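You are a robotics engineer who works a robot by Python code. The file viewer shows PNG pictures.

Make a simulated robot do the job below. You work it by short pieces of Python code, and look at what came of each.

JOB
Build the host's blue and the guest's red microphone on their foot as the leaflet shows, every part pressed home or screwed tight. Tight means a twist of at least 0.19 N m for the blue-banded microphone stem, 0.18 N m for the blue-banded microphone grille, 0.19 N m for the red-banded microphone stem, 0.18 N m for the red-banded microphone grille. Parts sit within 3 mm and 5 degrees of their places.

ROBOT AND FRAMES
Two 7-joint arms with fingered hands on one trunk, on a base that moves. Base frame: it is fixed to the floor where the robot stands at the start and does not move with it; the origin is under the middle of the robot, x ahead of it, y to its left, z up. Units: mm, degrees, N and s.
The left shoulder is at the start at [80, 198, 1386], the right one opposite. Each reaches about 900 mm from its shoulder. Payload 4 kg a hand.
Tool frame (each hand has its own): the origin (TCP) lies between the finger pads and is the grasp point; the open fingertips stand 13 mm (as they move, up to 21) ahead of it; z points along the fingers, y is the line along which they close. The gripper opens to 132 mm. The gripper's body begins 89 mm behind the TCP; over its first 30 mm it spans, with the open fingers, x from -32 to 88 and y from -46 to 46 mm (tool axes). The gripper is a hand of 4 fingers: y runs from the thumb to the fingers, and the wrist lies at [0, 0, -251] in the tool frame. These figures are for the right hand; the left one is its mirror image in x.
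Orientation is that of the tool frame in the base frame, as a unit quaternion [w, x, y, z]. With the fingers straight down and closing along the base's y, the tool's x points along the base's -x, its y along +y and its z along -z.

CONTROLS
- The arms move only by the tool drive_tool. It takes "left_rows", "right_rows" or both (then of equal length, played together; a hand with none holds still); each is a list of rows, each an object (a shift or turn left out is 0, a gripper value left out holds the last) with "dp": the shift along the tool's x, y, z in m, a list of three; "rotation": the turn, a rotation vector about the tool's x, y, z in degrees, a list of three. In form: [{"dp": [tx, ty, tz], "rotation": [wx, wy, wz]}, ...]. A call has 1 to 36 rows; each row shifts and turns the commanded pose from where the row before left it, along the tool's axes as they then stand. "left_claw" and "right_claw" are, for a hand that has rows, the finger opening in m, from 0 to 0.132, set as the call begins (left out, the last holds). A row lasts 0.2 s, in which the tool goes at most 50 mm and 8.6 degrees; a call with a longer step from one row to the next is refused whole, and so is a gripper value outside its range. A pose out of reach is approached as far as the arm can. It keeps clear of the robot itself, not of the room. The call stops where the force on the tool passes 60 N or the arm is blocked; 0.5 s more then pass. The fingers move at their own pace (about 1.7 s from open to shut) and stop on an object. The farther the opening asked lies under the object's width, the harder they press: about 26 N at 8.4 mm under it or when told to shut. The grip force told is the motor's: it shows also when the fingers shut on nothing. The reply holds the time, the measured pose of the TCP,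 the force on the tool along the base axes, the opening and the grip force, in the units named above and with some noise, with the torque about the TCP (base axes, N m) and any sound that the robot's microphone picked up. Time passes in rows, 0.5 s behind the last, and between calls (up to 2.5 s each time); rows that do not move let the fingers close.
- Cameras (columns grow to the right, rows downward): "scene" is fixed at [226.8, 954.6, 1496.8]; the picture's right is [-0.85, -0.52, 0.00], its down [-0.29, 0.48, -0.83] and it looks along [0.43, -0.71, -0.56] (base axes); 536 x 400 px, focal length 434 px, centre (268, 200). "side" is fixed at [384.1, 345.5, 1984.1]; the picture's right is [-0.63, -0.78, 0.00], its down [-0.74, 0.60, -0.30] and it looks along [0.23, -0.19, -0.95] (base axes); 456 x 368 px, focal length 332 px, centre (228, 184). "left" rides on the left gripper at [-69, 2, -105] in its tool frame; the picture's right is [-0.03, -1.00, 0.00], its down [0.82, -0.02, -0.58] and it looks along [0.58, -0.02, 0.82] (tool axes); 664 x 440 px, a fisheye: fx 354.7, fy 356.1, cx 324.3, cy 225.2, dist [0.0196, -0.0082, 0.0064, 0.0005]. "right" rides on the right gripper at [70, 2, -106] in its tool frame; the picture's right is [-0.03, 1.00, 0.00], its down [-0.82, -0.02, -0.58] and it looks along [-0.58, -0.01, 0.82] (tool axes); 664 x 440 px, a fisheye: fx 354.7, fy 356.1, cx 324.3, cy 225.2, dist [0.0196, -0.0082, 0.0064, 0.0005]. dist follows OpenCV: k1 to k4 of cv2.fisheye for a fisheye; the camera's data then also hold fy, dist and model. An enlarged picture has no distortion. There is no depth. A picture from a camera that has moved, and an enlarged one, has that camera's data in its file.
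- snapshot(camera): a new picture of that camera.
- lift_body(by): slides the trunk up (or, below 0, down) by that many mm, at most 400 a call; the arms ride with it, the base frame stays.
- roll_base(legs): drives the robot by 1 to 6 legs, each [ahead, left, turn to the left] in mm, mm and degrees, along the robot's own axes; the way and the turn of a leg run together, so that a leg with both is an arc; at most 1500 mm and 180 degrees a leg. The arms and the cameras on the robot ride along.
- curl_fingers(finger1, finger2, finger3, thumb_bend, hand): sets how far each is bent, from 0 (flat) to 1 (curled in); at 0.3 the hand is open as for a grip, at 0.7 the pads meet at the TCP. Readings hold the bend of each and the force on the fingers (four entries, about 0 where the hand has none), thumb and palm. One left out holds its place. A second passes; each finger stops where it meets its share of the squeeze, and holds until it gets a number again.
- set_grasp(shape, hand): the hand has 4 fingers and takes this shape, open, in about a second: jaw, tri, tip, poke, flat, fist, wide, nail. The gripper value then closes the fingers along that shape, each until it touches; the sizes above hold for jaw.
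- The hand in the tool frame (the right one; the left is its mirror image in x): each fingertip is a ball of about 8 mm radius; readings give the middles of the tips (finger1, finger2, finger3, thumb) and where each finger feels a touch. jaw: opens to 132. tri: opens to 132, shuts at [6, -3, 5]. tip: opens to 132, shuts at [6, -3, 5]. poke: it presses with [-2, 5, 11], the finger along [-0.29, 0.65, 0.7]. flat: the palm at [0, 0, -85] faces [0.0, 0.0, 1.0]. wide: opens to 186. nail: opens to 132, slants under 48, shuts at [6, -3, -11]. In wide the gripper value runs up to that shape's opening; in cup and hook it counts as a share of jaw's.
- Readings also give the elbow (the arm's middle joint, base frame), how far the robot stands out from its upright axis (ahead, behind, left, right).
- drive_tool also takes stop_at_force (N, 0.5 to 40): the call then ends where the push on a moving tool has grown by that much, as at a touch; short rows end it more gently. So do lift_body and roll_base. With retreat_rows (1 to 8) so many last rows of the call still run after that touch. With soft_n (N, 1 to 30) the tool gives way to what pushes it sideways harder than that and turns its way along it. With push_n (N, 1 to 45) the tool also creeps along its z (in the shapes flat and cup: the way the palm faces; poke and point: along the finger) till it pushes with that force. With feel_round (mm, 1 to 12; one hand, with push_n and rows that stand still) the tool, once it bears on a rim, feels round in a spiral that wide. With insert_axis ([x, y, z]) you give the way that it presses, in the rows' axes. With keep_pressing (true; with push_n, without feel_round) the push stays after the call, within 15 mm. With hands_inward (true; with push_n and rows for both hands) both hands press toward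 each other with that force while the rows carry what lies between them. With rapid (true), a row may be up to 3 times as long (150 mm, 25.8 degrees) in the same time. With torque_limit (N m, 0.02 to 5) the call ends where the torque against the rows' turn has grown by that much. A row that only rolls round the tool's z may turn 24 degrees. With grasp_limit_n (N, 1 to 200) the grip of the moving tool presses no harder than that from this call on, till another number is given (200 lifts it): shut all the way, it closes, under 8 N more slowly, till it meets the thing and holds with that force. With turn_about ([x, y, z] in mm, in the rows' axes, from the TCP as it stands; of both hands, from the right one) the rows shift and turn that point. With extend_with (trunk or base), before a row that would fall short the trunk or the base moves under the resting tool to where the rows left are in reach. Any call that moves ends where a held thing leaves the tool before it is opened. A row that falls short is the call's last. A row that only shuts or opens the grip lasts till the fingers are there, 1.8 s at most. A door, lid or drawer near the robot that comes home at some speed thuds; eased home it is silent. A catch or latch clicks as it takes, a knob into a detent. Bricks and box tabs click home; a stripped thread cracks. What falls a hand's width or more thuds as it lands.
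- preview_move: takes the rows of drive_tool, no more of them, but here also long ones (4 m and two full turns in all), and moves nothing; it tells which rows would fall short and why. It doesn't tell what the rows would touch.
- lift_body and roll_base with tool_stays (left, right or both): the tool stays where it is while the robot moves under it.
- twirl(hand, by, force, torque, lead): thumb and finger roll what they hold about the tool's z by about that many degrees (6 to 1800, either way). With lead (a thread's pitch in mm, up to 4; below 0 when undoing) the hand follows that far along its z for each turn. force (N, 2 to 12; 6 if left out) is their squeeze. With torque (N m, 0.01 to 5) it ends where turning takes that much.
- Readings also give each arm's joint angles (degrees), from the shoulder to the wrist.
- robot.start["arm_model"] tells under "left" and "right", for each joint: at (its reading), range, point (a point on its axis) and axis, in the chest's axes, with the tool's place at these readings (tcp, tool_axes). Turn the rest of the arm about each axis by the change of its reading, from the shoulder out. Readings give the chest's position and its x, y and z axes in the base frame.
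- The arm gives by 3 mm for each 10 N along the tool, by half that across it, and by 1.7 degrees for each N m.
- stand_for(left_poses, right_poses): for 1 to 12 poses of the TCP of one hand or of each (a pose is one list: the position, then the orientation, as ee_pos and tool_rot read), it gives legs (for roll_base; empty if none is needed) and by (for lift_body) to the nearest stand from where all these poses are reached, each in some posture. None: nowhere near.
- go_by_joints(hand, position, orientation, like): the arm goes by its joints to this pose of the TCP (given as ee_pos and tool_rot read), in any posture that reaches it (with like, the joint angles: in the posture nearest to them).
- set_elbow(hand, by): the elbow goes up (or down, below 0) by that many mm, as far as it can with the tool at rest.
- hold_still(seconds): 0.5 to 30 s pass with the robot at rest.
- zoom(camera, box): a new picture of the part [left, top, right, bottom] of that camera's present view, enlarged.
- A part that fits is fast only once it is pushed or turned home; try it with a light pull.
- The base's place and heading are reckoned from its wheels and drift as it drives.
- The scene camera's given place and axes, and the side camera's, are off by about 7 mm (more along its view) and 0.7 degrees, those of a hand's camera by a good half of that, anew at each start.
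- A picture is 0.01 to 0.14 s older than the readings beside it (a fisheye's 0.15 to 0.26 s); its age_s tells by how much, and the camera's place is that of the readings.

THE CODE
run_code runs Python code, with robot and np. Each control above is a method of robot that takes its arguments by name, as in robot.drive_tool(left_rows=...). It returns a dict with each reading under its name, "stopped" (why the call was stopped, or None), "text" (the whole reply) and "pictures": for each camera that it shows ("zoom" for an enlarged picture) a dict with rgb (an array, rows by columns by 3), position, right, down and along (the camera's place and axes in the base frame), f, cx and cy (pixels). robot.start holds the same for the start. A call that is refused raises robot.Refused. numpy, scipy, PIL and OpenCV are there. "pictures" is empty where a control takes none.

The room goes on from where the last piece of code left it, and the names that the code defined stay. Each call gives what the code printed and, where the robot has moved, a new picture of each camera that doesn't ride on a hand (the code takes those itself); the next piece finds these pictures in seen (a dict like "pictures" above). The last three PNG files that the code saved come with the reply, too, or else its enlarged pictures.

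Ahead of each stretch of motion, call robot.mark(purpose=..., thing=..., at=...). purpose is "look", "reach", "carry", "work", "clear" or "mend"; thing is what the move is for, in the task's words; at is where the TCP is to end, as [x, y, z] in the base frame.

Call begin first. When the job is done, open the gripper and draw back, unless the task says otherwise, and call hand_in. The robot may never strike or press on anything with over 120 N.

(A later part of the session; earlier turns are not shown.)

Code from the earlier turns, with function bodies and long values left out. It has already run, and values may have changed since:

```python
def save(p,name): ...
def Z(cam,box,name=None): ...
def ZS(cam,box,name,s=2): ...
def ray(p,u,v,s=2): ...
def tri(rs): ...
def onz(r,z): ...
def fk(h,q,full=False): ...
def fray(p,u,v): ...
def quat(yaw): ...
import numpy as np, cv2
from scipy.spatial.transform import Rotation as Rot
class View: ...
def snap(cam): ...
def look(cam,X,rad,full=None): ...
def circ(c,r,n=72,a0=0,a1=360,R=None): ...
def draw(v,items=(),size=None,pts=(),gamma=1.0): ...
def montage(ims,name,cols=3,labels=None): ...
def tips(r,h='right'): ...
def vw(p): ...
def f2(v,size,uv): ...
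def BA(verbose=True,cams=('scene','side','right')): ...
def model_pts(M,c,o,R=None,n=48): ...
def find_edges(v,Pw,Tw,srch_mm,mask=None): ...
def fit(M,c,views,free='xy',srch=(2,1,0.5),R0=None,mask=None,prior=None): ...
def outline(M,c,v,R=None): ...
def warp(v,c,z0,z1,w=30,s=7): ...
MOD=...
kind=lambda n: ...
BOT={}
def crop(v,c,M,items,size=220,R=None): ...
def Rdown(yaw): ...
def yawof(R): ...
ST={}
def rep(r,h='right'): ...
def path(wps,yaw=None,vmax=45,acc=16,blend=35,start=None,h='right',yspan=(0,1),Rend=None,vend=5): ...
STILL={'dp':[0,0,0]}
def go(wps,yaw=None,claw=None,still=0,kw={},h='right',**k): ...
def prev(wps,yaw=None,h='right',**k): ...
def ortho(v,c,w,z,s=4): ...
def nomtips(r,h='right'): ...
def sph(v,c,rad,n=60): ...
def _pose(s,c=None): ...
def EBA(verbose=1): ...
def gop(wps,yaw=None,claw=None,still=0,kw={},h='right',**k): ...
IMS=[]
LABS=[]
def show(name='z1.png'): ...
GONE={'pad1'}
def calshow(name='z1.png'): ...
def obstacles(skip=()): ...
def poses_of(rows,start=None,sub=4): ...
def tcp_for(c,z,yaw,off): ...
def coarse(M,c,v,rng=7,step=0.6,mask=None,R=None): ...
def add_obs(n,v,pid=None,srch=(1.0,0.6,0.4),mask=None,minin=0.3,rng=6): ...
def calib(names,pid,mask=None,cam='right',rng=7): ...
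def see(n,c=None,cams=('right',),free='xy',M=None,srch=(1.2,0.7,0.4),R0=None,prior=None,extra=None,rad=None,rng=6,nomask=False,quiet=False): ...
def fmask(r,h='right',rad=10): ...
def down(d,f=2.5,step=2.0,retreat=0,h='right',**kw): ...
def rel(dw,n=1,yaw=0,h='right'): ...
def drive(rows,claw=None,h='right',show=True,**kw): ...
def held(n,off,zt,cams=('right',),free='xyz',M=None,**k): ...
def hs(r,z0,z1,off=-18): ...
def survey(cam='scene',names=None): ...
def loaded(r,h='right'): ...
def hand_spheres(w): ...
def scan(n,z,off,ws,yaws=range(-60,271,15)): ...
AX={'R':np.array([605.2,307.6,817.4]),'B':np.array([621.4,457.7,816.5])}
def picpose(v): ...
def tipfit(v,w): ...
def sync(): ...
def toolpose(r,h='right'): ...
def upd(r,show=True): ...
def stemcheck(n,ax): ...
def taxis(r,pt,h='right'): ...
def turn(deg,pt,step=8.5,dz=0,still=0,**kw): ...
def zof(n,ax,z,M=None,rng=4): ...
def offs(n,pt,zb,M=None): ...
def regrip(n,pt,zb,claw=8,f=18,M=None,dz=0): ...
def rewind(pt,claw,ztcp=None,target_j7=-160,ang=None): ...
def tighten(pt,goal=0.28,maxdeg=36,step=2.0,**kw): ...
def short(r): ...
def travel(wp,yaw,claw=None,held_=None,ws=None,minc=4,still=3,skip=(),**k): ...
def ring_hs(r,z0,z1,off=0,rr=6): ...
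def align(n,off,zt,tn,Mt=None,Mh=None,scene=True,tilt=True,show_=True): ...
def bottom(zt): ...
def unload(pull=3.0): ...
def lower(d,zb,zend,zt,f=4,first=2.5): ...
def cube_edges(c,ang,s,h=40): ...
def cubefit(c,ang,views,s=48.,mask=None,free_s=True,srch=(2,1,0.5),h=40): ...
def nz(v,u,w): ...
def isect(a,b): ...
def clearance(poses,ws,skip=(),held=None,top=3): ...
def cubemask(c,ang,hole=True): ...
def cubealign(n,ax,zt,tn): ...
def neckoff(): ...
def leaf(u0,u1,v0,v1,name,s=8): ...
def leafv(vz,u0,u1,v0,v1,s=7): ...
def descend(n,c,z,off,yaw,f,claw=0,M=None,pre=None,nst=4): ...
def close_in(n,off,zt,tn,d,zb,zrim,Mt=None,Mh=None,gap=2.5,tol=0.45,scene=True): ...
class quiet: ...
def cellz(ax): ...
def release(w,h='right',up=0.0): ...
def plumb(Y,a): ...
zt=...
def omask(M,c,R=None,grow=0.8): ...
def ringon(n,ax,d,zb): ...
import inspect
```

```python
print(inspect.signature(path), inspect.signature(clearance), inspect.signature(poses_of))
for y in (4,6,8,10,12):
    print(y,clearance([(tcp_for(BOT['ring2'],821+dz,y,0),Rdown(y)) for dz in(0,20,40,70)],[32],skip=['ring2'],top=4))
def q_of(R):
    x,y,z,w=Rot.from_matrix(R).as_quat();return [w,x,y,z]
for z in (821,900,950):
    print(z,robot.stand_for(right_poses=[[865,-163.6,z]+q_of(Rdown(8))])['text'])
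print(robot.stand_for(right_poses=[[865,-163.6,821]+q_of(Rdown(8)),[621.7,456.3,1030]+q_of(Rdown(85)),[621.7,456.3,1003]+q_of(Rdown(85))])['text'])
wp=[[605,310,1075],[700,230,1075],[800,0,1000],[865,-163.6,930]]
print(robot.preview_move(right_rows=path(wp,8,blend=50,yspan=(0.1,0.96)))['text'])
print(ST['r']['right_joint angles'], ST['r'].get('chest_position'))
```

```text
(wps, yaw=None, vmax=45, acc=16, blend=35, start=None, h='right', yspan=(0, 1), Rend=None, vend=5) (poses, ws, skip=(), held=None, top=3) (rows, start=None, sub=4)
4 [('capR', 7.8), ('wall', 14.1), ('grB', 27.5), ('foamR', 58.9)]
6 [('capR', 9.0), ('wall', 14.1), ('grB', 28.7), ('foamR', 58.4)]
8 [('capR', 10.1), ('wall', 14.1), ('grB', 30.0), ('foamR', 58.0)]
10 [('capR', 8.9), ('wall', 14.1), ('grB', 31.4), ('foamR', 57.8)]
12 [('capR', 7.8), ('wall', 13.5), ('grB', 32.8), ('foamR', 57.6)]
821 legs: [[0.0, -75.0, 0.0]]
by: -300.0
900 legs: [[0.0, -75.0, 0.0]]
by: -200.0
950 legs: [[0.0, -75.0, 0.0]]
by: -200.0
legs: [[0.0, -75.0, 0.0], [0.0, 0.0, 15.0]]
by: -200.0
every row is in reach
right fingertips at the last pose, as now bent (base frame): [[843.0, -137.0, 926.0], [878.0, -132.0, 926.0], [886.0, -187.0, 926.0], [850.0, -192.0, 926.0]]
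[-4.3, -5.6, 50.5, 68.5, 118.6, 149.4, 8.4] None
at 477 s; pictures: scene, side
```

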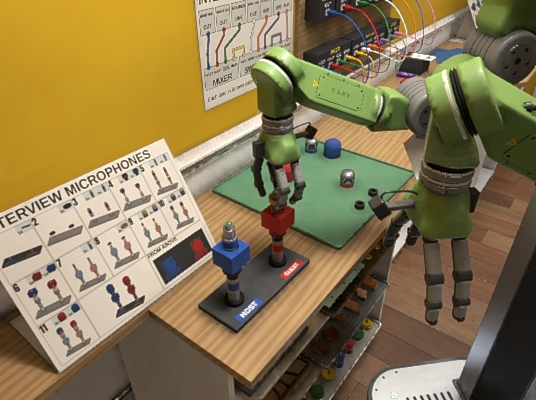

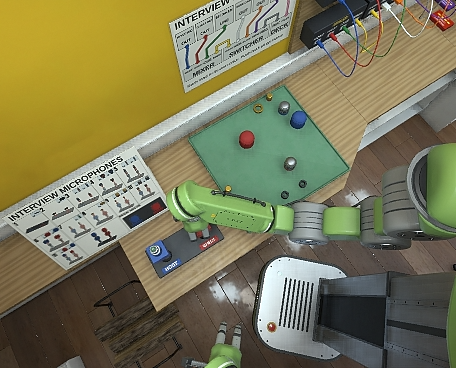

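```python
wp=[[605,310,1075],[700,230,1075],[800,0,1000],[865,-163.6,930],[865,-163.6,821]]
print(robot.preview_move(right_rows=path(wp,8,blend=50,yspan=(0.1,0.8)))['text'])
for z in (900,880,860,840):
    wp[-1][2]=z
    print(z,robot.preview_move(right_rows=path(wp,8,blend=50,yspan=(0.1,0.8)))['text'][:300])
print(ST['r']['text'])
```

```text
right hand would fall short: row 17, 18, 19, 20 (row 17: the arm is stretched; short by 31.0 mm and 0.0 degrees; the last pose is in reach with the trunk moved by -100.0 mm; with extend_with the robot looks for a place from which the rows are in reach)
right fingertips at the last pose, as now bent (base frame): [[842.0, -137.0, 817.0], [878.0, -132.0, 817.0], [886.0, -188.0, 817.0], [849.0, -193.0, 817.0]]
900 right hand would fall short: row 17 (row 17: the arm is stretched; short by 3.0 mm and 0.0 degrees; the last pose is in reach with the trunk moved by -50.0 mm; with extend_with the robot looks for a place from which the rows are in reach)
right fingertips at the last pose, as now bent (base frame): 
880 right hand would fall short: row 16, 17 (row 16: the arm is stretched; short by 3.0 mm and 0.0 degrees; the last pose is in reach with the trunk moved by -50.0 mm; with extend_with the robot looks for a place from which the rows are in reach)
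right fingertips at the last pose, as now bent (base fram
860 right hand would fall short: row 17, 18 (row 17: the arm is stretched; short by 21.0 mm and 0.0 degrees; the last pose is in reach with the trunk moved by -50.0 mm; with extend_with the robot looks for a place from which the rows are in reach)
right fingertips at the last pose, as now bent (base fra
840 right hand would fall short: row 16, 17, 18 (row 16: the arm is stretched; short by 10.0 mm and 0.0 degrees; the last pose is in reach with the trunk moved by -100.0 mm; with extend_with the robot looks for a place from which the rows are in reach)
right fingertips at the last pose, as now bent (bas
t: 477.3
left_ee_pos: [278.0, 464.9, 1072.2]
left_tool_rot: [-0.001, -0.343, 0.939, 0.001]
left_ft_force: [-0.3, -0.5, 0.3]
left_mean force: [-0.29, 0.09, 0.19]
left_wrist_torque: [0.01, -0.01, -0.03]
left_width: 131.9
left_grasp_force: 0.0
left_shape: jaw
left_bend: [0.3, 0.3, 0.3, 0.3]
left_finger forces: [0.1, 0.0, 0.0, 0.0, 0.1, 0.1]
left_fingertips: [[-18.4, 74.2, 5.4], [17.9, 73.3, 4.9], [18.0, -74.2, 4.1], [-17.8, -73.8, 4.7]]
left_joint angles: [-7.2, -56.0, 90.2, 83.1, 108.6, 160.8, -154.1]
left_elbow: [34.1, 308.4, 1215.9]
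right_ee_pos: [603.2, 311.5, 1003.4]
right_tool_rot: [-0.001, -0.536, 0.845, 0.0]
right_ft_force: [0.4, 0.0, 0.2]
right_mean force: [-0.35, -0.27, 0.66]
right_wrist_torque: [0.01, -0.01, -0.02]
right_width: 40.0
right_grasp_force: 0.1
right_shape: tip
right_bend: [0.58, 0.58, 0.58, 0.58]
right_finger forces: [0.1, 0.1, 0.1, 0.0, 0.0, 0.0]
right_fingertips: [[17.9, 28.1, 4.9], [-17.8, 27.4, 6.0], [-17.7, -28.5, 5.4], [19.3, -27.5, 4.5]]
right_joint angles: [-4.3, -5.6, 50.5, 68.5, 118.6, 149.4, 8.4]
right_elbow: [392.8, 102.9, 1167.0]
right joints allow a turn about the tool's z of: [170.0, -200.0]
trunk travel left (down, up): [-839.0, 1.0]
robot x, y, heading: [110.8, 113.7, 40.0]
stands out: [563.0, 275.0, 275.0, 275.0]
chest position: [114.9, 114.9, 1428.7]
chest axes: [[0.7644, 0.6447, -0.0015], [-0.6447, 0.7644, 0.0], [0.0011, 0.001, 1.0]]
stops so far: 1
at 477 s; pictures: scene, side
```

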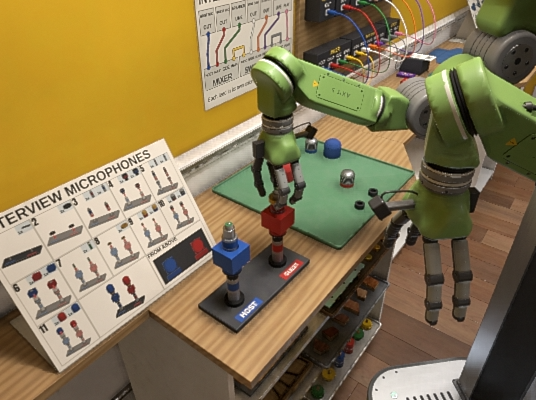

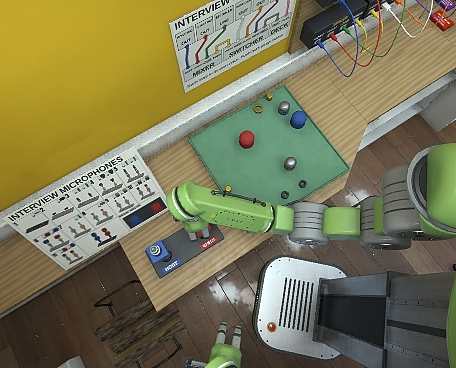

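```python
robot.mark(purpose='reach',thing='gold ring for the host',at=[865,-163.6,821])
p=toolpose(ST['r'])[0]
wp=[[p[0],p[1],1062],[700,225,1062],[810,0,1045],[864,-163.6,1030]]
r=travel(wp,8,claw=None,yspan=(0.15,0.96),blend=30,still=0,minc=-30)
r=upd(robot.lift_body(by=-155))
r=upd(robot.hold_still(seconds=0.5),False)
c,_,_=see('ring2',rng=6);see('capR');show()
```

```text
clear [('ringr', 2.9), ('bodyr', 8.6), ('cellpr', 14.4), ('wall', 17.5)]
t 481.5 p [ 866.  -164.9 1031.3] yaw 7.8 tilt 0.4 F [-0.2, -0.2, -0.3] T [-0.02, 0.02, -0.01] w 40.0 g 0.0 ff [0.0, 0.0, 0.1, 0.0, 0.0, 0.0] J7 20.0 chest 1427.8 | stop: None
    right joints allow a turn about the tool's z of: [150.0, -200.0] / stops so far: 1
t 483.9 p [ 864.6 -165.4  877.2] yaw 7.8 tilt 0.3 F [-0.1, -0.5, -0.4] T [-0.03, -0.02, -0.01] w 40.0 g 0.1 ff [0.0, 0.0, 0.0, 0.0, 0.0, 0.1] J7 19.7 chest 1277.0 | stop: None
    stops so far: 1
see ring2 ('right',) [ 867.19 -164.53  807.43] d [ 2.2  -0.98  0.  ] tilt [0. 0.] med 0.09 inl 0.74
see capR ('right',) [ 876.23 -229.68  807.67] d [ 2.21 -1.35  0.  ] tilt [0. 0.] med 0.1 inl 0.3
at 484 s; pictures: scene, side, z1.png
```

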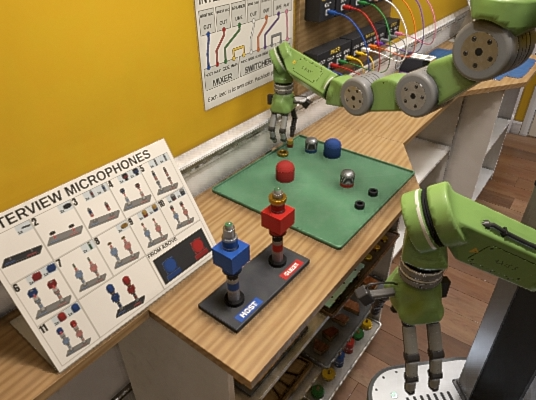

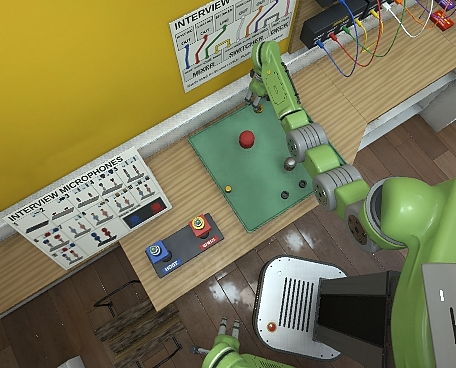

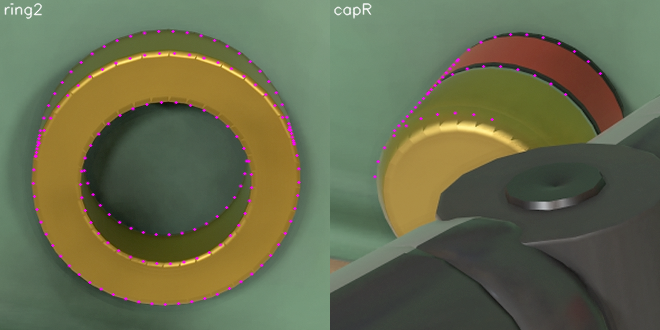

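```python
BOT['ring2']=c.copy();BOT['capR']=np.array([876.2,-229.7,807.7])
print(clearance([(tcp_for(BOT['ring2'],821+dz,8,0),Rdown(8)) for dz in(0,20,40)],[32],skip=['ring2'],top=3))
zt=descend('ring2',c,820.9,0,8,12,claw=0,pre=32,nst=5);print(zt)
r=ST['r'];print(r['right_finger forces'],r.get('right_touch'))
```

```text
[('capR', 10.4), ('wall', 11.8), ('grB', 31.6)]
t 486.8 p [ 867.2 -163.5  821.3] yaw 8.4 tilt 0.3 F [0.2, 0.5, -0.4] T [0.01, -0.02, -0.01] w 31.8 g 0.1 ff [0.0, 0.0, 0.0, 0.1, 0.0, 0.0] J7 27.2 chest 1276.9 | stop: None
    left_mean force: [0.01, 0.16, 0.15] / right_mean force: [0.19, -0.04, -0.06] / right joints allow a turn about the tool's z of: [140.0, -200.0] / stops so far: 1
    off [ 0.47 -0.07]
t 488.9 p [ 865.6 -163.8  821.4] yaw 8.3 tilt 0.3 F [0.5, 0.5, 0.0] T [0.04, -0.01, 0.03] w 17.1 g 12.2 ff [9.5, 11.6, 9.5, 0.1, 11.9, 0.0] J7 27.0 chest 1276.9 | stop: None
    left_mean force: [0.1, 0.13, 0.07] / right_mean force: [0.12, -0.1, -0.13] / right_touch: [[14.4, 11.0, 5.3], [-14.8, 10.4, 4.0], [-15.3, -10.4, 7.5], [16.2, -10.6, 4.2]] / right joints allow a turn about the tool's z of: [140.0, -200.0] / stops so far: 1
14.001195028333314
[9.5, 11.6, 9.5, 0.1, 11.9, 0.0] [[14.4, 11.0, 5.3], [-14.8, 10.4, 4.0], [-15.3, -10.4, 7.5], [16.2, -10.6, 4.2]]
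at 489 s; pictures: scene, side, 1321_zoom.png
```

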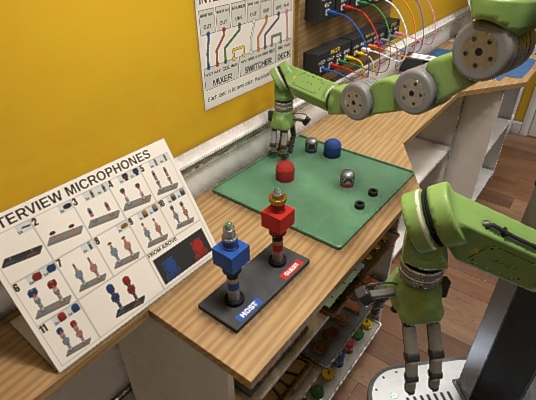

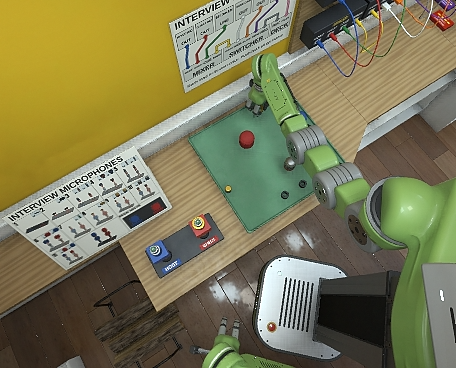

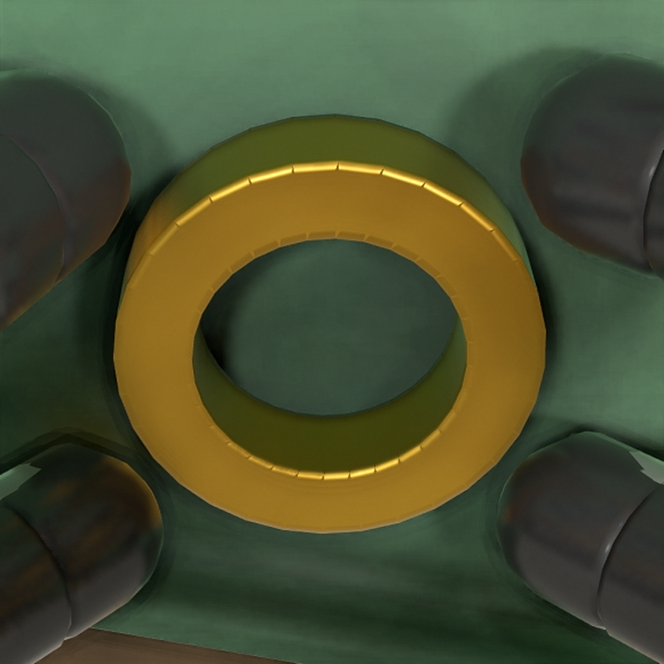

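```python
GONE.add('ring2')
p=toolpose(ST['r'])[0]
wp=[[p[0]-3,p[1],890],[800,30,1000],[715,300,1055],[621.7,456.3,1055],[621.7,456.3,1042]]
for Y in (65,85,100):
    rows=path(wp,Y,blend=40,yspan=(0.12,0.9))
    print(Y,len(rows),robot.preview_move(right_rows=rows)['text'][:400])
    print(clearance(poses_of(rows),[17],held=ring_hs(18.6,4,14,0),top=4))
wp2=[[p[0]-3,p[1],890],[800,30,1000],[715,250,1075],[604.8,307.3,1075],[604.8,307.3,1025]]
for Y in (45,65,85):
    rows=path(wp2,Y,blend=40,yspan=(0.12,0.9))
    print(Y,len(rows),robot.preview_move(right_rows=rows)['text'][:400])
print(ST['r']['right_joint angles'],ST['r']['right_elbow'])
print({k:v['range'] for k,v in zip(range(7),robot.start['arm_model']['right']['joints'])} if 'joints' in robot.start['arm_model']['right'] else robot.start['arm_model']['right'])
```

```text
65 21 every row is in reach
right fingertips at the last pose, as now bent (base frame): [[601.0, 447.0, 1038.0], [617.0, 479.0, 1038.0], [641.0, 468.0, 1038.0], [627.0, 433.0, 1037.0]]
[('cellpb', 8.9), ('wall', 14.3), ('capR', 14.7), ('bodyb', 17.5)]
85 21 every row is in reach
right fingertips at the last pose, as now bent (base frame): [[606.0, 440.0, 1038.0], [609.0, 476.0, 1038.0], [636.0, 474.0, 1038.0], [635.0, 437.0, 1037.0]]
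[('cellpb', 8.9), ('wall', 14.3), ('capR', 14.7), ('bodyb', 17.5)]
100 21 every row is in reach
right fingertips at the last pose, as now bent (base frame): [[611.0, 437.0, 1038.0], [605.0, 473.0, 1038.0], [631.0, 477.0, 1038.0], [640.0, 441.0, 1037.0]]
[('cellpb', 8.9), ('wall', 14.3), ('capR', 14.7), ('bodyb', 17.5)]
45 19 right hand would fall short: row 13, 14, 15, 16 (row 13: joint 3, 6 at its end (1 is at the shoulder); short by 44.0 mm and 3.0 degrees; the last pose is in reach with the trunk moved by 50.0 mm; with extend_with the robot looks for a place from which the rows are in reach)
right fingertips at the last pose, as now bent (base frame): [[582.0, 305.0, 1021.0], [607.0, 331.0, 1021.0], [627.0, 312.0, 
65 19 right hand would fall short: row 13, 14, 15, 16 (row 13: joint 3, 6 at its end (1 is at the shoulder); short by 44.0 mm and 4.0 degrees; the last pose is in reach with the trunk moved by 50.0 mm; with extend_with the robot looks for a place from which the rows are in reach)
right fingertips at the last pose, as now bent (base frame): [[584.0, 298.0, 1021.0], [600.0, 330.0, 1021.0], [624.0, 319.0, 
85 19 right hand would fall short: row 13, 14, 15, 16 (row 13: joint 3, 6 at its end (1 is at the shoulder); short by 44.0 mm and 6.0 degrees; the last pose is in reach with the trunk moved by 50.0 mm; with extend_with the robot looks for a place from which the rows are in reach)
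right fingertips at the last pose, as now bent (base frame): [[589.0, 291.0, 1021.0], [592.0, 327.0, 1021.0], [619.0, 325.0, 
[57.7, 47.3, 7.1, 38.6, 142.9, 113.2, 27.0] [570.2, -68.3, 1094.2]
{'at': [36.18, -16.52, 69.55, 63.91, 109.8, 159.59, -16.37], 'range': [[-107.0, 107.0], [-66.0, 124.0], [-26.0, 95.0], [2.0, 147.0], [-164.0, 164.0], [-164.0, 164.0], [-172.0, 172.0]], 'point': [[78.3, -196.7, 100.4], [78.4, -196.7, 0.3], [40.0, -168.6, -160.7], [165.9, -260.7, -232.7], [249.3, -321.7, -220.5], [398.5, -430.8, -126.2], [398.6, -430.9, -196.2]], 'axis': [[0.0012, -0.0006, -1.0], [-0.5903, -0.8071, -0.0002], [-0.5903, -0.8071, -0.0002], [-0.5903, -0.8071, -0.0002], [0.719, -0.526, 0.4542], [0.8316, -0.2447, -0.4986], [0.0017, -0.0008, -1.0]], 'slides': [False, False, False, False, False, False, False], 'tcp': [398.9, -431.0, -377.6], 'tool_axes': [[-1.0, 0.0002, -0.0017], [0.0002, 1.0, -0.0008], [0.0017, -0.0008, -1.0]]}
at 489 s; pictures: scene, side
```

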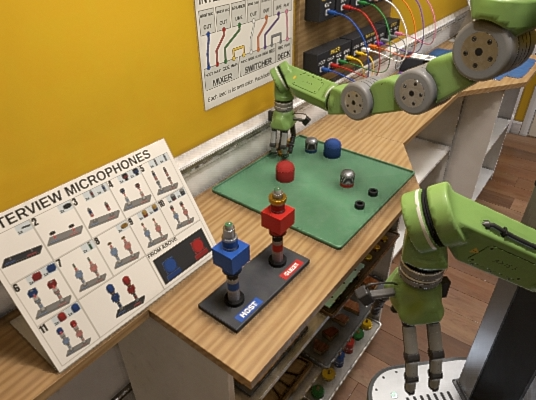

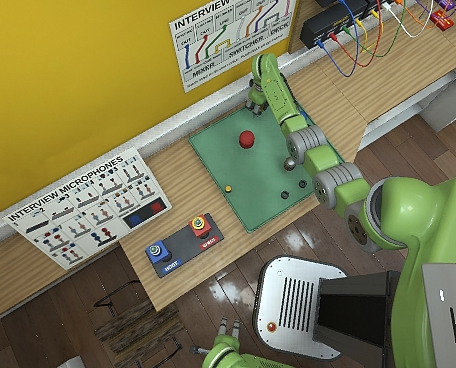

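```python
robot.mark(purpose='carry',thing='gold ring to the host microphone',at=[621.7,456.3,1004])
r=upd(robot.lift_body(by=150))
t,c2,R2=held('ring2',0,zt,free='xyab',rng=3,prior=[5,5,2,2]);IMS.clear();LABS.clear()
p=toolpose(ST['r'])[0]
wp=[[790,60,1030],[715,300,1058],[621.7,456.3,1058],[621.7,456.3,1040]]
r=travel(wp,75,held_=ring_hs(18.6,4,14,0),blend=30,yspan=(0.05,0.9))
d,zb,R2=align('ring2',0,zt,'bodyb',Mt=MOD['topc'])
```

```text
t 491.2 p [ 866.4 -164.4  970.3] yaw 8.2 tilt 0.2 F [0.1, 0.4, -0.7] T [-0.03, -0.03, 0.01] w 17.4 g 12.1 ff [9.7, 11.9, 9.2, 0.0, 12.4, 0.0] J7 26.6 chest 1420.7 | stop: None
    right_touch: [[14.5, 10.5, 4.5], [-15.1, 10.0, 4.5], [-15.4, -11.2, 7.2], [15.8, -10.9, 4.5]] / stops so far: 1
see ring2 ('right',) [ 866.46 -164.58  956.33] d [-0.04 -0.13  0.  ] tilt [ 1.4 -0.5] med 0.04 inl 0.43
   in tool [ 0.05 -0.13 14.  ] axis [ 0.008 -0.025 -1.   ]
   clear [('cellpb', 7.1), ('bodyb', 15.5), ('wall', 15.6), ('cellpr', 59.2)]
t 496.9 p [ 619.3  455.2 1042.7] yaw 75.3 tilt 0.2 F [-0.8, -0.6, -0.7] T [-0.01, 0.0, 0.03] w 18.1 g 11.9 ff [10.5, 13.7, 11.6, 0.0, 14.0, 0.0] J7 14.7 chest 1425.9 | stop: None
    left_mean force: [-0.09, -0.2, -0.03] / right_mean force: [-0.04, 0.06, -0.09] / right_touch: [[15.4, 10.6, 4.7], [-14.5, 11.1, 4.9], [-15.2, -10.6, 7.4], [14.7, -10.4, 4.7]] / right joints allow a turn about the tool's z of: [160.0, -200.0] / stops so far: 1
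see ring2 ('right',) [ 619.41  455.53 1028.66] d [0.1  0.26 0.  ] tilt [0.2 1.3] med 0.07 inl 0.42
   in tool [-0.28 -0.03 14.  ] axis [-0.006 -0.022 -1.   ]
see bodyb ('right',) [621.46 457.16 905.5 ] d [-0.24  0.86  0.  ] tilt [0. 0.] med 0.08 inl 0.21
see ring2 ('scene',) [ 619.57  453.24 1028.66] d [ 0.16 -2.29  0.  ] tilt [0. 0.] med 0.04 inl 0.16
see bodyb ('scene',) [621.48 455.55 905.5 ] d [-0.22 -0.75  0.  ] tilt [0. 0.] med 0.11 inl 0.53
   hand [2.05 1.63] scene [1.91 2.32] => shift [2.11 1.82] higher by 0.36 res [ 0.   0.   0.4 -0.1 -0.1] bottom z 1029.0
at 497 s; pictures: scene, side, z1.png
```

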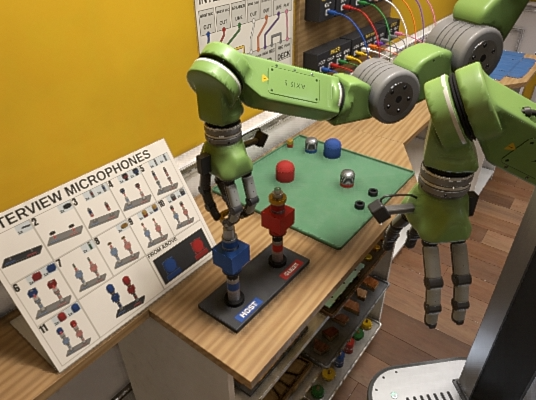

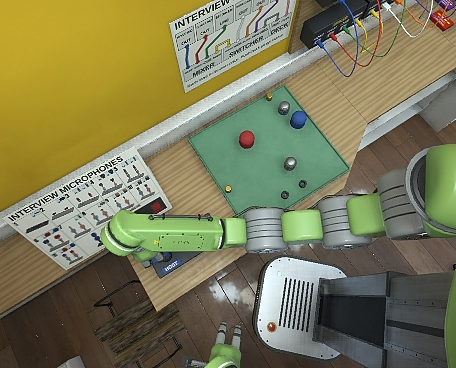

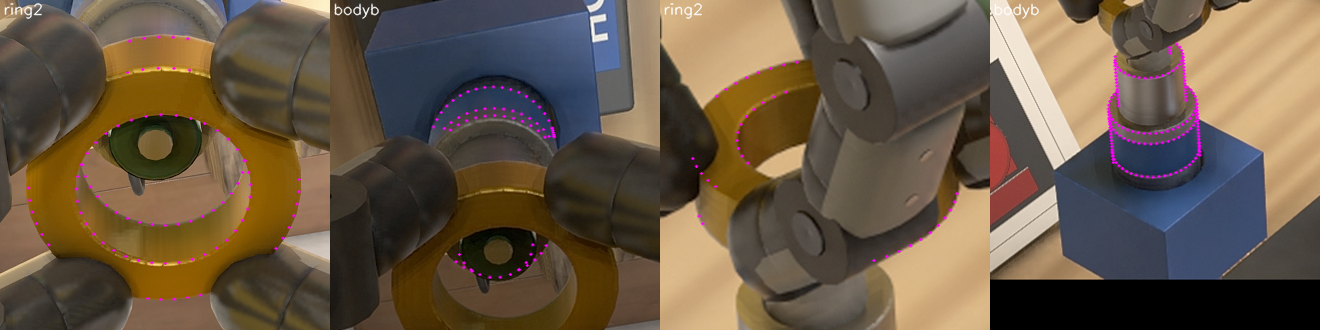

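```python
ok=ringon('ring2','B',d,zb);print(ok);show()
```

```text
see ring2 ('right',) [ 621.15  458.44 1013.55] d [0.32 0.23 0.  ] tilt [0.1 0.2] med 0.07 inl 0.31
   in tool [-0.3  -0.26 14.  ] axis [-0.003 -0.004 -1.   ]
see bodyb ('right',) [620.06 459.04 905.5 ] d [-1.64  2.74  0.  ] tilt [0. 0.] med 0.12 inl 0.13
see ring2 ('scene',) [ 621.95  455.64 1013.55] d [ 0.8 -2.8  0. ] tilt [0. 0.] med 0.04 inl 0.18
see bodyb ('scene',) [621.48 455.54 905.5 ] d [-0.22 -0.76  0.  ] tilt [0. 0.] med 0.08 inl 0.35
   hand [-1.09  0.6 ] scene [-0.47 -0.1 ] => shift [-1.1   0.36] higher by -0.48 res [ 0.   0.  -0.5 -0.2 -0. ] bottom z 1013.1
t 501.9 p [ 621.   457.2 1002.9] yaw 75.3 tilt 0.2 F [0.8, 0.1, 1.4] T [0.0, 0.0, -0.02] w 18.6 g 12.5 ff [10.8, 13.6, 11.2, 0.0, 14.5, 0.0] J7 20.8 chest 1425.8 | stop: stopped in row 13 (right hand): the force on the tool changed by as much as was asked; the commanded pose now lies on the row's line, as far along as the tool got
    right_touch: [[15.1, 11.2, 5.0], [-15.3, 11.0, 4.1], [-15.4, -11.3, 6.7], [14.7, -11.8, 3.8]] / right joints allow a turn about the tool's z of: [150.0, -200.0] / stops so far: 1 / stopped in row 13 (right hand): the force on the tool changed by as much as was asked; the commanded pose now lies on the row's line, as far along as the tool got
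bottom 989.3
t 503.6 p [ 621.4  457.9 1003.7] yaw 75.3 tilt 0.6 F [0.1, -0.9, 8.2] T [-0.01, -0.03, 0.0] w 18.7 g 12.3 ff [11.7, 14.1, 12.5, 0.0, 14.2, 0.0] J7 21.4 chest 1427.0 | stop: None
    left_mean force: [0.09, -0.07, 0.06] / right_mean force: [-0.33, -1.32, 8.25] / right_touch: [[15.4, 11.2, 4.1], [-15.6, 11.2, 4.0], [-15.1, -10.0, 3.8], [14.4, -11.1, 3.8]] / right joints allow a turn about the tool's z of: [150.0, -200.0] / stops so far: 1
bottom 989.4
t 504.9 p [ 621.3  457.5 1004.1] yaw 75.3 tilt 0.6 F [0.3, 0.3, 2.1] T [-0.04, 0.03, -0.02] w 18.2 g 12.0 ff [11.2, 13.6, 13.5, 0.0, 13.8, 0.0] J7 21.1 chest 1427.3 | stop: None
    left_mean force: [-0.08, 0.1, -0.27] / right_mean force: [0.38, 0.61, 2.62] / right_touch: [[15.3, 11.9, 3.9], [-14.5, 10.7, 3.9], [-14.1, -10.9, 7.4], [14.7, -11.2, 4.6]] / right joints allow a turn about the tool's z of: [150.0, -200.0] / stops so far: 1
    pull [0.38, 0.61, 2.62]
t 506.5 p [ 621.   457.9 1003.5] yaw 75.3 tilt 0.5 F [-0.5, -0.5, -0.3] T [-0.02, -0.01, 0.02] w 40.2 g 0.0 ff [0.1, 0.1, 0.1, 0.0, 0.0, 0.1] J7 21.2 chest 1427.3 | stop: None
    left_mean force: [-0.02, 0.09, -0.17] / right_mean force: [-0.09, 0.26, 1.31] / right joints allow a turn about the tool's z of: [150.0, -200.0] / stops so far: 1
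see ringb ('right',) [621.43 456.94 992.55] d [-0.27  0.64  2.55] tilt [0. 0.] med 0.05 inl 0.72
True
at 507 s; pictures: scene, side, z1.png
```

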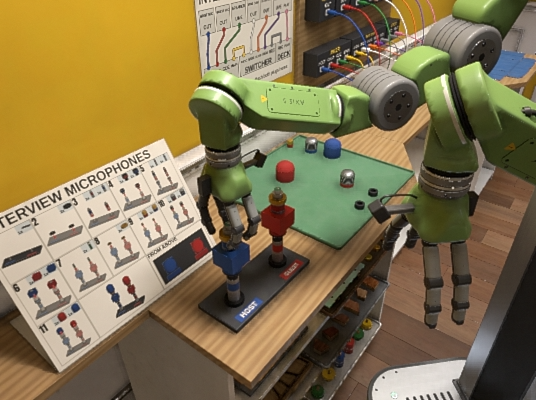

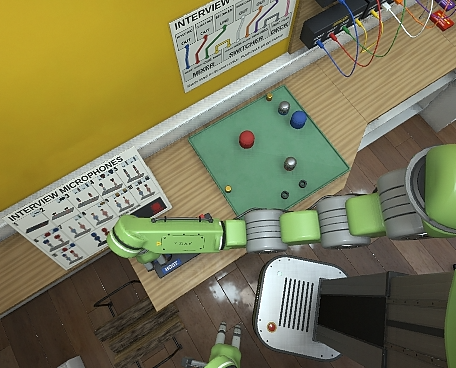

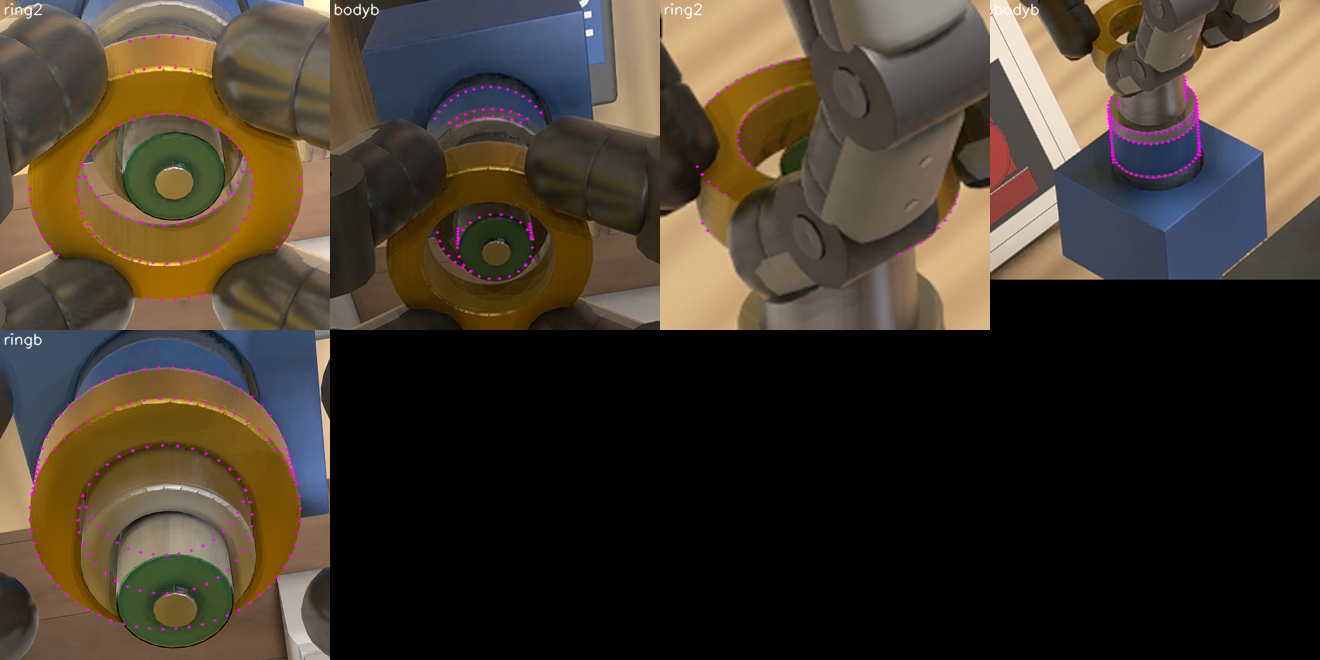

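```python
scan('capB',827.5,18,[44],range(0,130,15))
scan('capR',827.5,-18,[36],range(-40,60,5))
scan('capR',827.5,-18,[33],range(-40,60,5))
scan('capR',827.5,18,[36],range(120,260,10))
print(tcp_for(BOT['capB'],827.5,75,18))
```

```text
capB 18 0:88 15:83 30:81 45:73 60:72 75:77 90:72 105:66 120:66
capR -18 -40:-7 -35:-6 -30:-3 -25:0 -20:4 -15:7 -10:10 -5:13 0:14 5:13 10:13 15:9 20:5 25:1 30:-3 35:-7 40:-10 45:-13 50:-16 55:-18
capR -18 -40:-7 -35:-5 -30:-3 -25:0 -20:4 -15:7 -10:10 -5:12 0:14 5:13 10:13 15:10 20:5 25:1 30:-3 35:-6 40:-10 45:-13 50:-16 55:-18
capR 18 120:-14 130:-19 140:-26 150:-31 160:-34 170:-36 180:-36 190:-35 200:-31 210:-26 220:-20 230:-16 240:-20 250:-24
[679.70738799 156.67629951 827.5       ]
at 507 s; pictures: none, as the robot has not moved
```

```python
robot.mark(purpose='reach',thing='blue capsule',at=tcp_for(BOT['capB'],827.5,70,18).tolist())
p=toolpose(ST['r'])[0];t=tcp_for(BOT['capB'],880,70,18)
wp=[[p[0],p[1],1060],[715,345,1055],[705,200,960],t]
r=travel(wp,70,claw=None,blend=30,minc=0,vmax=40)
c,_,_=see('capB',rng=6)
for a in 'rb':
    see('ring'+a,cams=('scene',),free='xy',rng=3);zof('ring'+a,a.upper(),BOT['ring'+a][2]);zof('body'+a,a.upper(),BOT['body'+a][2])
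show()
```

```text
clear [('ringb', 3.2), ('bodyb', 9.0), ('cellpb', 14.7), ('cubeb', 23.7)]
t 510.6 p [679.7 154.3 878.8] yaw 70.0 tilt 0.4 F [0.3, 0.0, 0.9] T [-0.01, 0.02, 0.0] w 40.2 g 0.0 ff [0.0, 0.0, 0.1, 0.0, 0.0, 0.1] J7 -0.9 chest 1426.0 | stop: None
    left_mean force: [0.16, 0.2, 0.04] / right_mean force: [0.04, 0.39, 0.2] / right joints allow a turn about the tool's z of: [170.0, -180.0] / stops so far: 1
see capB ('right',) [674.84 140.35 807.56] d [-0.21  1.07  0.  ] tilt [0. 0.] med 0.06 inl 0.78
see ringr ('scene',) [604.77 308.29 990.5 ] d [-0.03  0.99  0.  ] tilt [0. 0.] med 0.07 inl 0.42
    z of ringr 990.39 inl 0.47
    z of bodyr 905.28 inl 0.3
see ringb ('scene',) [621.97 455.47 990.  ] d [ 0.27 -0.83  0.  ] tilt [0. 0.] med 0.06 inl 0.4
    z of ringb 989.97 inl 0.26
    z of bodyb 905.29 inl 0.22
at 511 s; pictures: scene, side, z1.png
```

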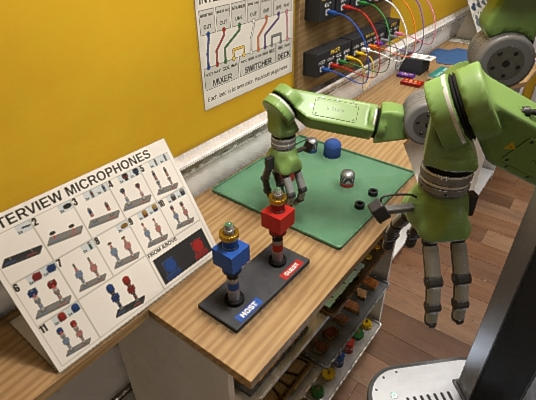

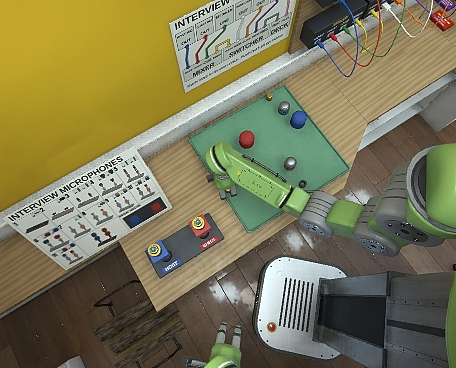

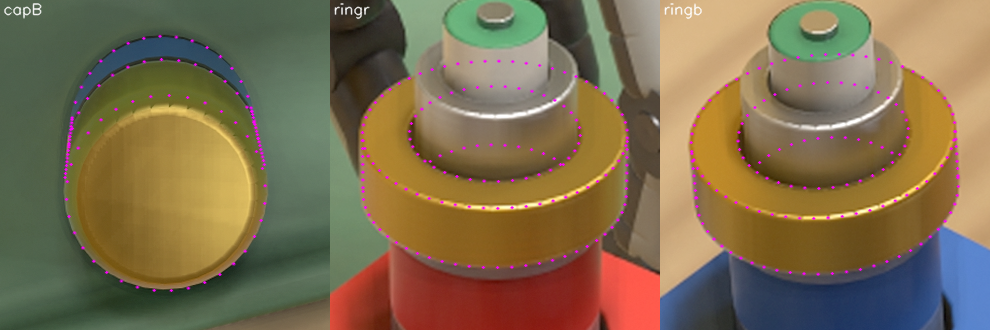

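```python
BOT['capB']=c.copy()
zt=descend('capB',c,827.5,18,70,18,claw=0,nst=7);print(zt)
r=ST['r'];print(r['right_finger forces'],r.get('right_touch'),r['right_fingertips'])
t,c2,R2=held('capB',18,zt,free='xyab',rng=3,prior=[5,5,2,2]);show()
```

```text
t 512.3 p [681.6 157.9 828.3] yaw 70.0 tilt 0.2 F [0.3, 0.3, -0.4] T [0.0, 0.02, 0.01] w 40.2 g 0.1 ff [0.0, 0.0, 0.1, 0.0, 0.1, 0.0] J7 6.1 chest 1426.0 | stop: None
    left_mean force: [0.02, -0.07, -0.11] / right_mean force: [0.21, -0.02, 0.19] / right joints allow a turn about the tool's z of: [160.0, -180.0] / stops so far: 1
    off [0.79 0.14]
t 514.4 p [680.6 156.9 827.4] yaw 70.1 tilt 0.2 F [-0.3, -0.4, -0.3] T [0.01, 0.02, 0.02] w 13.9 g 17.7 ff [12.5, 0.0, 0.1, 0.1, 12.6, 0.0] J7 6.1 chest 1426.0 | stop: None
    left_mean force: [0.01, 0.18, 0.21] / right_mean force: [0.07, -0.01, 0.0] / right_touch: [[18.4, 11.3, 4.4], -, -, [19.6, -11.3, 4.2]] / right joints allow a turn about the tool's z of: [160.0, -180.0] / stops so far: 1
19.863401760580473
[12.5, 0.0, 0.1, 0.1, 12.6, 0.0] [[18.4, 11.3, 4.4], None, None, [19.6, -11.3, 4.2]] [[17.5, 17.4, 4.0], [-18.5, 4.9, 4.5], [-18.2, -5.6, 4.3], [16.7, -16.4, 4.1]]
see capB ('right',) [674.26 139.69 807.63] d [-0.2  -0.19  0.  ] tilt [ 0.8 -0.6] med 0.07 inl 0.61
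   in tool [18.24  0.13 19.86] axis [ 0.022  0.004 -1.   ]
at 514 s; pictures: scene, side, z1.png
```

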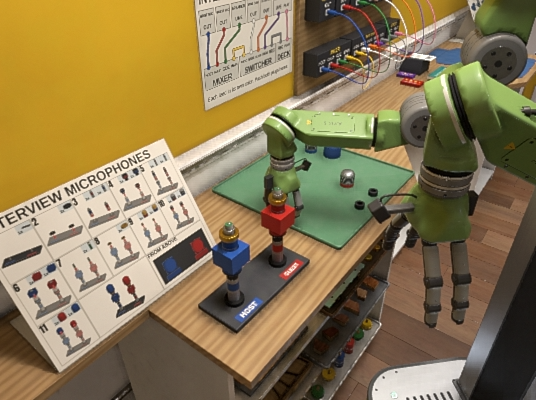

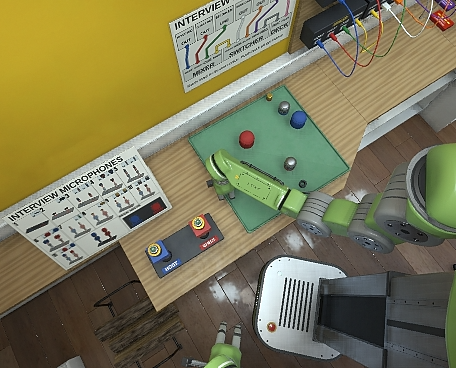

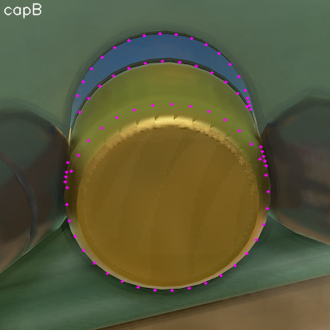

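```python
GONE.add('capB')
MOD['topn']={'seg':[(0,11.4,94.5,105),(0,7.1,105,113)],'occ':[(12,18.6,84.5,94.5)],'circ':[(11.3,105),(7.1,113.1),(7.1,105)],'h':113,'mid':106}
MOD['cap']={'seg':[(0,11.3,0,23)],'circ':[(11.3,0),(11.3,11)],'h':25.5}
t=tcp_for(AX['B'],1049,70,18)
robot.mark(purpose='carry',thing='blue capsule to the host microphone',at=[t[0],t[1],1030])
p=toolpose(ST['r'])[0]
wp=[[p[0],p[1],880],[712,230,1010],[705,380,1068],[t[0],t[1],1068],t]
r=travel(wp,70,held_=ring_hs(11.3,-5,20,18),blend=30,vmax=40)
d,zb,R2=align('capB',18,zt,'bodyb',Mt=MOD['topn'])
```

```text
clear [('cellpb', 8.9), ('bodyb', 18.5), ('ringb', 29.0), ('cuber', 54.3)]
t 518.9 p [ 628.5  472.5 1049.5] yaw 70.0 tilt 0.1 F [0.1, 0.5, -0.8] T [-0.03, -0.01, 0.02] w 13.4 g 18.0 ff [14.9, 0.1, 0.0, 0.1, 14.8, 0.0] J7 21.0 chest 1426.8 | stop: None
    left_mean force: [0.09, 0.04, 0.06] / right_mean force: [-0.09, 0.16, -0.28] / right_touch: [[17.9, 10.5, 4.1], -, -, [18.9, -11.1, 3.7]] / right joints allow a turn about the tool's z of: [150.0, -210.0] / stops so far: 1
see capB ('right',) [ 622.14  455.31 1029.56] d [-0.28 -0.33  0.  ] tilt [-0.5  0.9] med 0.04 inl 0.48
   in tool [18.4   0.15 19.86] axis [-0.016 -0.012 -1.   ]
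see bodyb ('right',) [621.31 455.68 905.5 ] d [-0.39 -0.62  0.  ] tilt [0. 0.] med 0.05 inl 0.26
see capB ('scene',) [ 622.3   453.85 1029.56] d [ 0.16 -1.46  0.  ] tilt [0. 0.] med 0.05 inl 0.14
see bodyb ('scene',) [621.27 455.79 905.5 ] d [-0.43 -0.51  0.  ] tilt [0. 0.] med 0.12 inl 0.48
   hand [-0.83  0.36] scene [-1.03  1.93] => shift [-0.68  0.7 ] higher by 0.84 res [ 0.1  0.1  0.8 -0.4 -0.3] bottom z 1030.4
at 519 s; pictures: scene, side, z1.png
```

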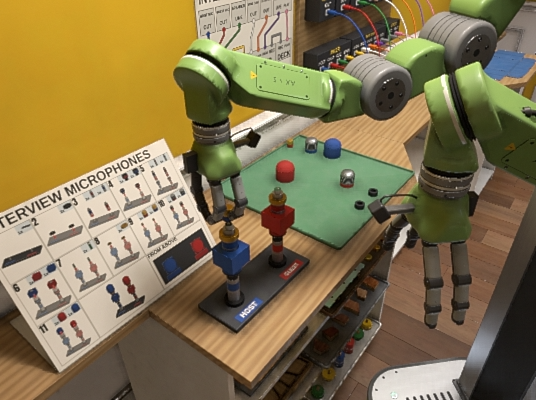

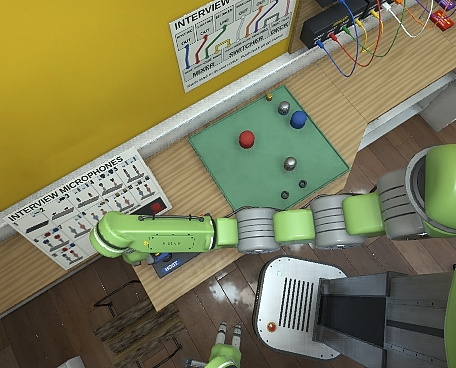

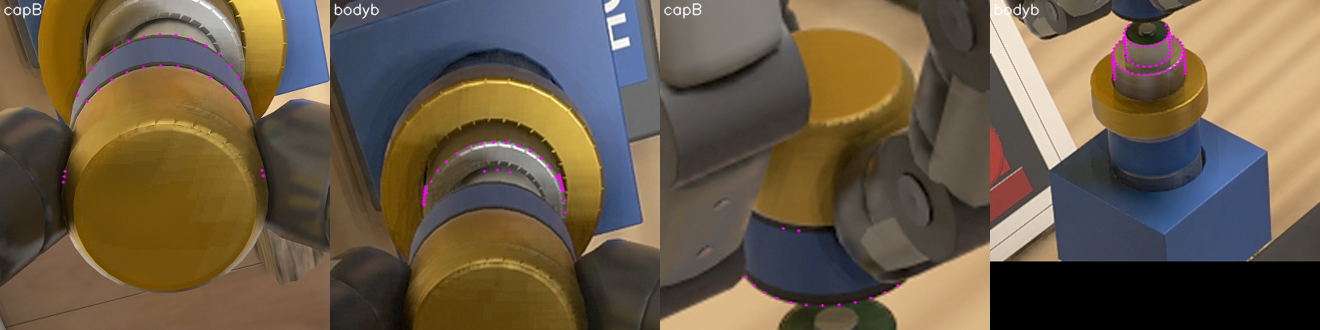

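```python
robot.mark(purpose='work',thing='blue capsule onto the cell',at=[t[0],t[1],1030])
d,zb=close_in('capB',18,zt,'bodyb',d,zb,1018.6,MOD['topn'],gap=3.0)
r=lower(d,zb,1006,zt,f=4,first=1.5);show()
```

```text
see capB ('right',) [ 621.82  457.   1022.24] d [-0.23 -0.36  0.  ] tilt [-0.4  0.6] med 0.04 inl 0.5
   in tool [18.41  0.1  19.86] axis [-0.016 -0.008 -1.   ]
see bodyb ('right',) [620.56 458.22 905.5 ] d [-1.14  1.92  0.  ] tilt [0. 0.] med 0.06 inl 0.19
see capB ('scene',) [ 621.99  455.57 1022.24] d [ 0.17 -1.43  0.  ] tilt [0. 0.] med 0.03 inl 0.13
see bodyb ('scene',) [621.18 455.89 905.5 ] d [-0.52 -0.41  0.  ] tilt [0. 0.] med 0.14 inl 0.33
   hand [-1.26  1.22] scene [-0.81  0.32] => shift [-1.31  1.  ] higher by -0.57 res [ 0.  -0.  -0.6 -0.   0.1] bottom z 1021.7
see capB ('right',) [ 621.1   456.78 1021.68] d [-0.29 -0.36  0.  ] tilt [-0.6  1. ] med 0.04 inl 0.45
   in tool [18.44  0.15 19.86] axis [-0.018 -0.012 -1.   ]
see bodyb ('right',) [620.33 453.23 905.5 ] d [-1.37 -3.07  0.  ] tilt [0. 0.] med 0.12 inl 0.31
see capB ('scene',) [ 620.87  455.96 1021.68] d [-0.23 -0.82  0.  ] tilt [0. 0.] med 0.03 inl 0.16
see bodyb ('scene',) [621.09 456.   905.5 ] d [-0.61 -0.3   0.  ] tilt [0. 0.] med 0.09 inl 0.33
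   hand [-0.77 -3.55] scene [0.22 0.04] => shift [-0.29 -2.83] higher by 1.56 res [ 0.3  0.2  1.6 -1.8 -1.3] bottom z 1023.2
see capB ('right',) [ 620.5   454.11 1022.07] d [-0.61 -0.95  0.  ] tilt [-2.8  2.3] med 0.04 inl 0.45
   in tool [19.1   0.24 19.86] axis [-0.064 -0.02  -0.998]
Traceback (most recent call last):
  File "code131", line 3, in <module>
    d,zb=close_in('capB',18,zt,'bodyb',d,zb,1018.6,MOD['topn'],gap=3.0)
         ~~~~~~~~^^^^^^^^^^^^^^^^^^^^^^^^^^^^^^^^^^^^^^^^^^^^^^^^^^^^^^
  File "code105", line 5, in close_in
    d,zb,R2=align(n,off,zt,tn,Mt=Mt,Mh=Mh,show_=False,scene=scene);IMS[:]=IMS[-4:];LABS[:]=LABS[-4:]
            ~~~~~^^^^^^^^^^^^^^^^^^^^^^^^^^^^^^^^^^^^^^^^^^^^^^^^^
  File "code77", line 5, in align
    cs,_,vh=see(tn,M=Mt,extra=omask(Mh,c2,R2),rng=3)
            ~~~^^^^^^^^^^^^^^^^^^^^^^^^^^^^^^^^^^^^^
ValueError: need at least one array to concatenate
at 521 s; pictures: scene, side, 1430_zoom.png, 1434_zoom.png, 1436_zoom.png
```

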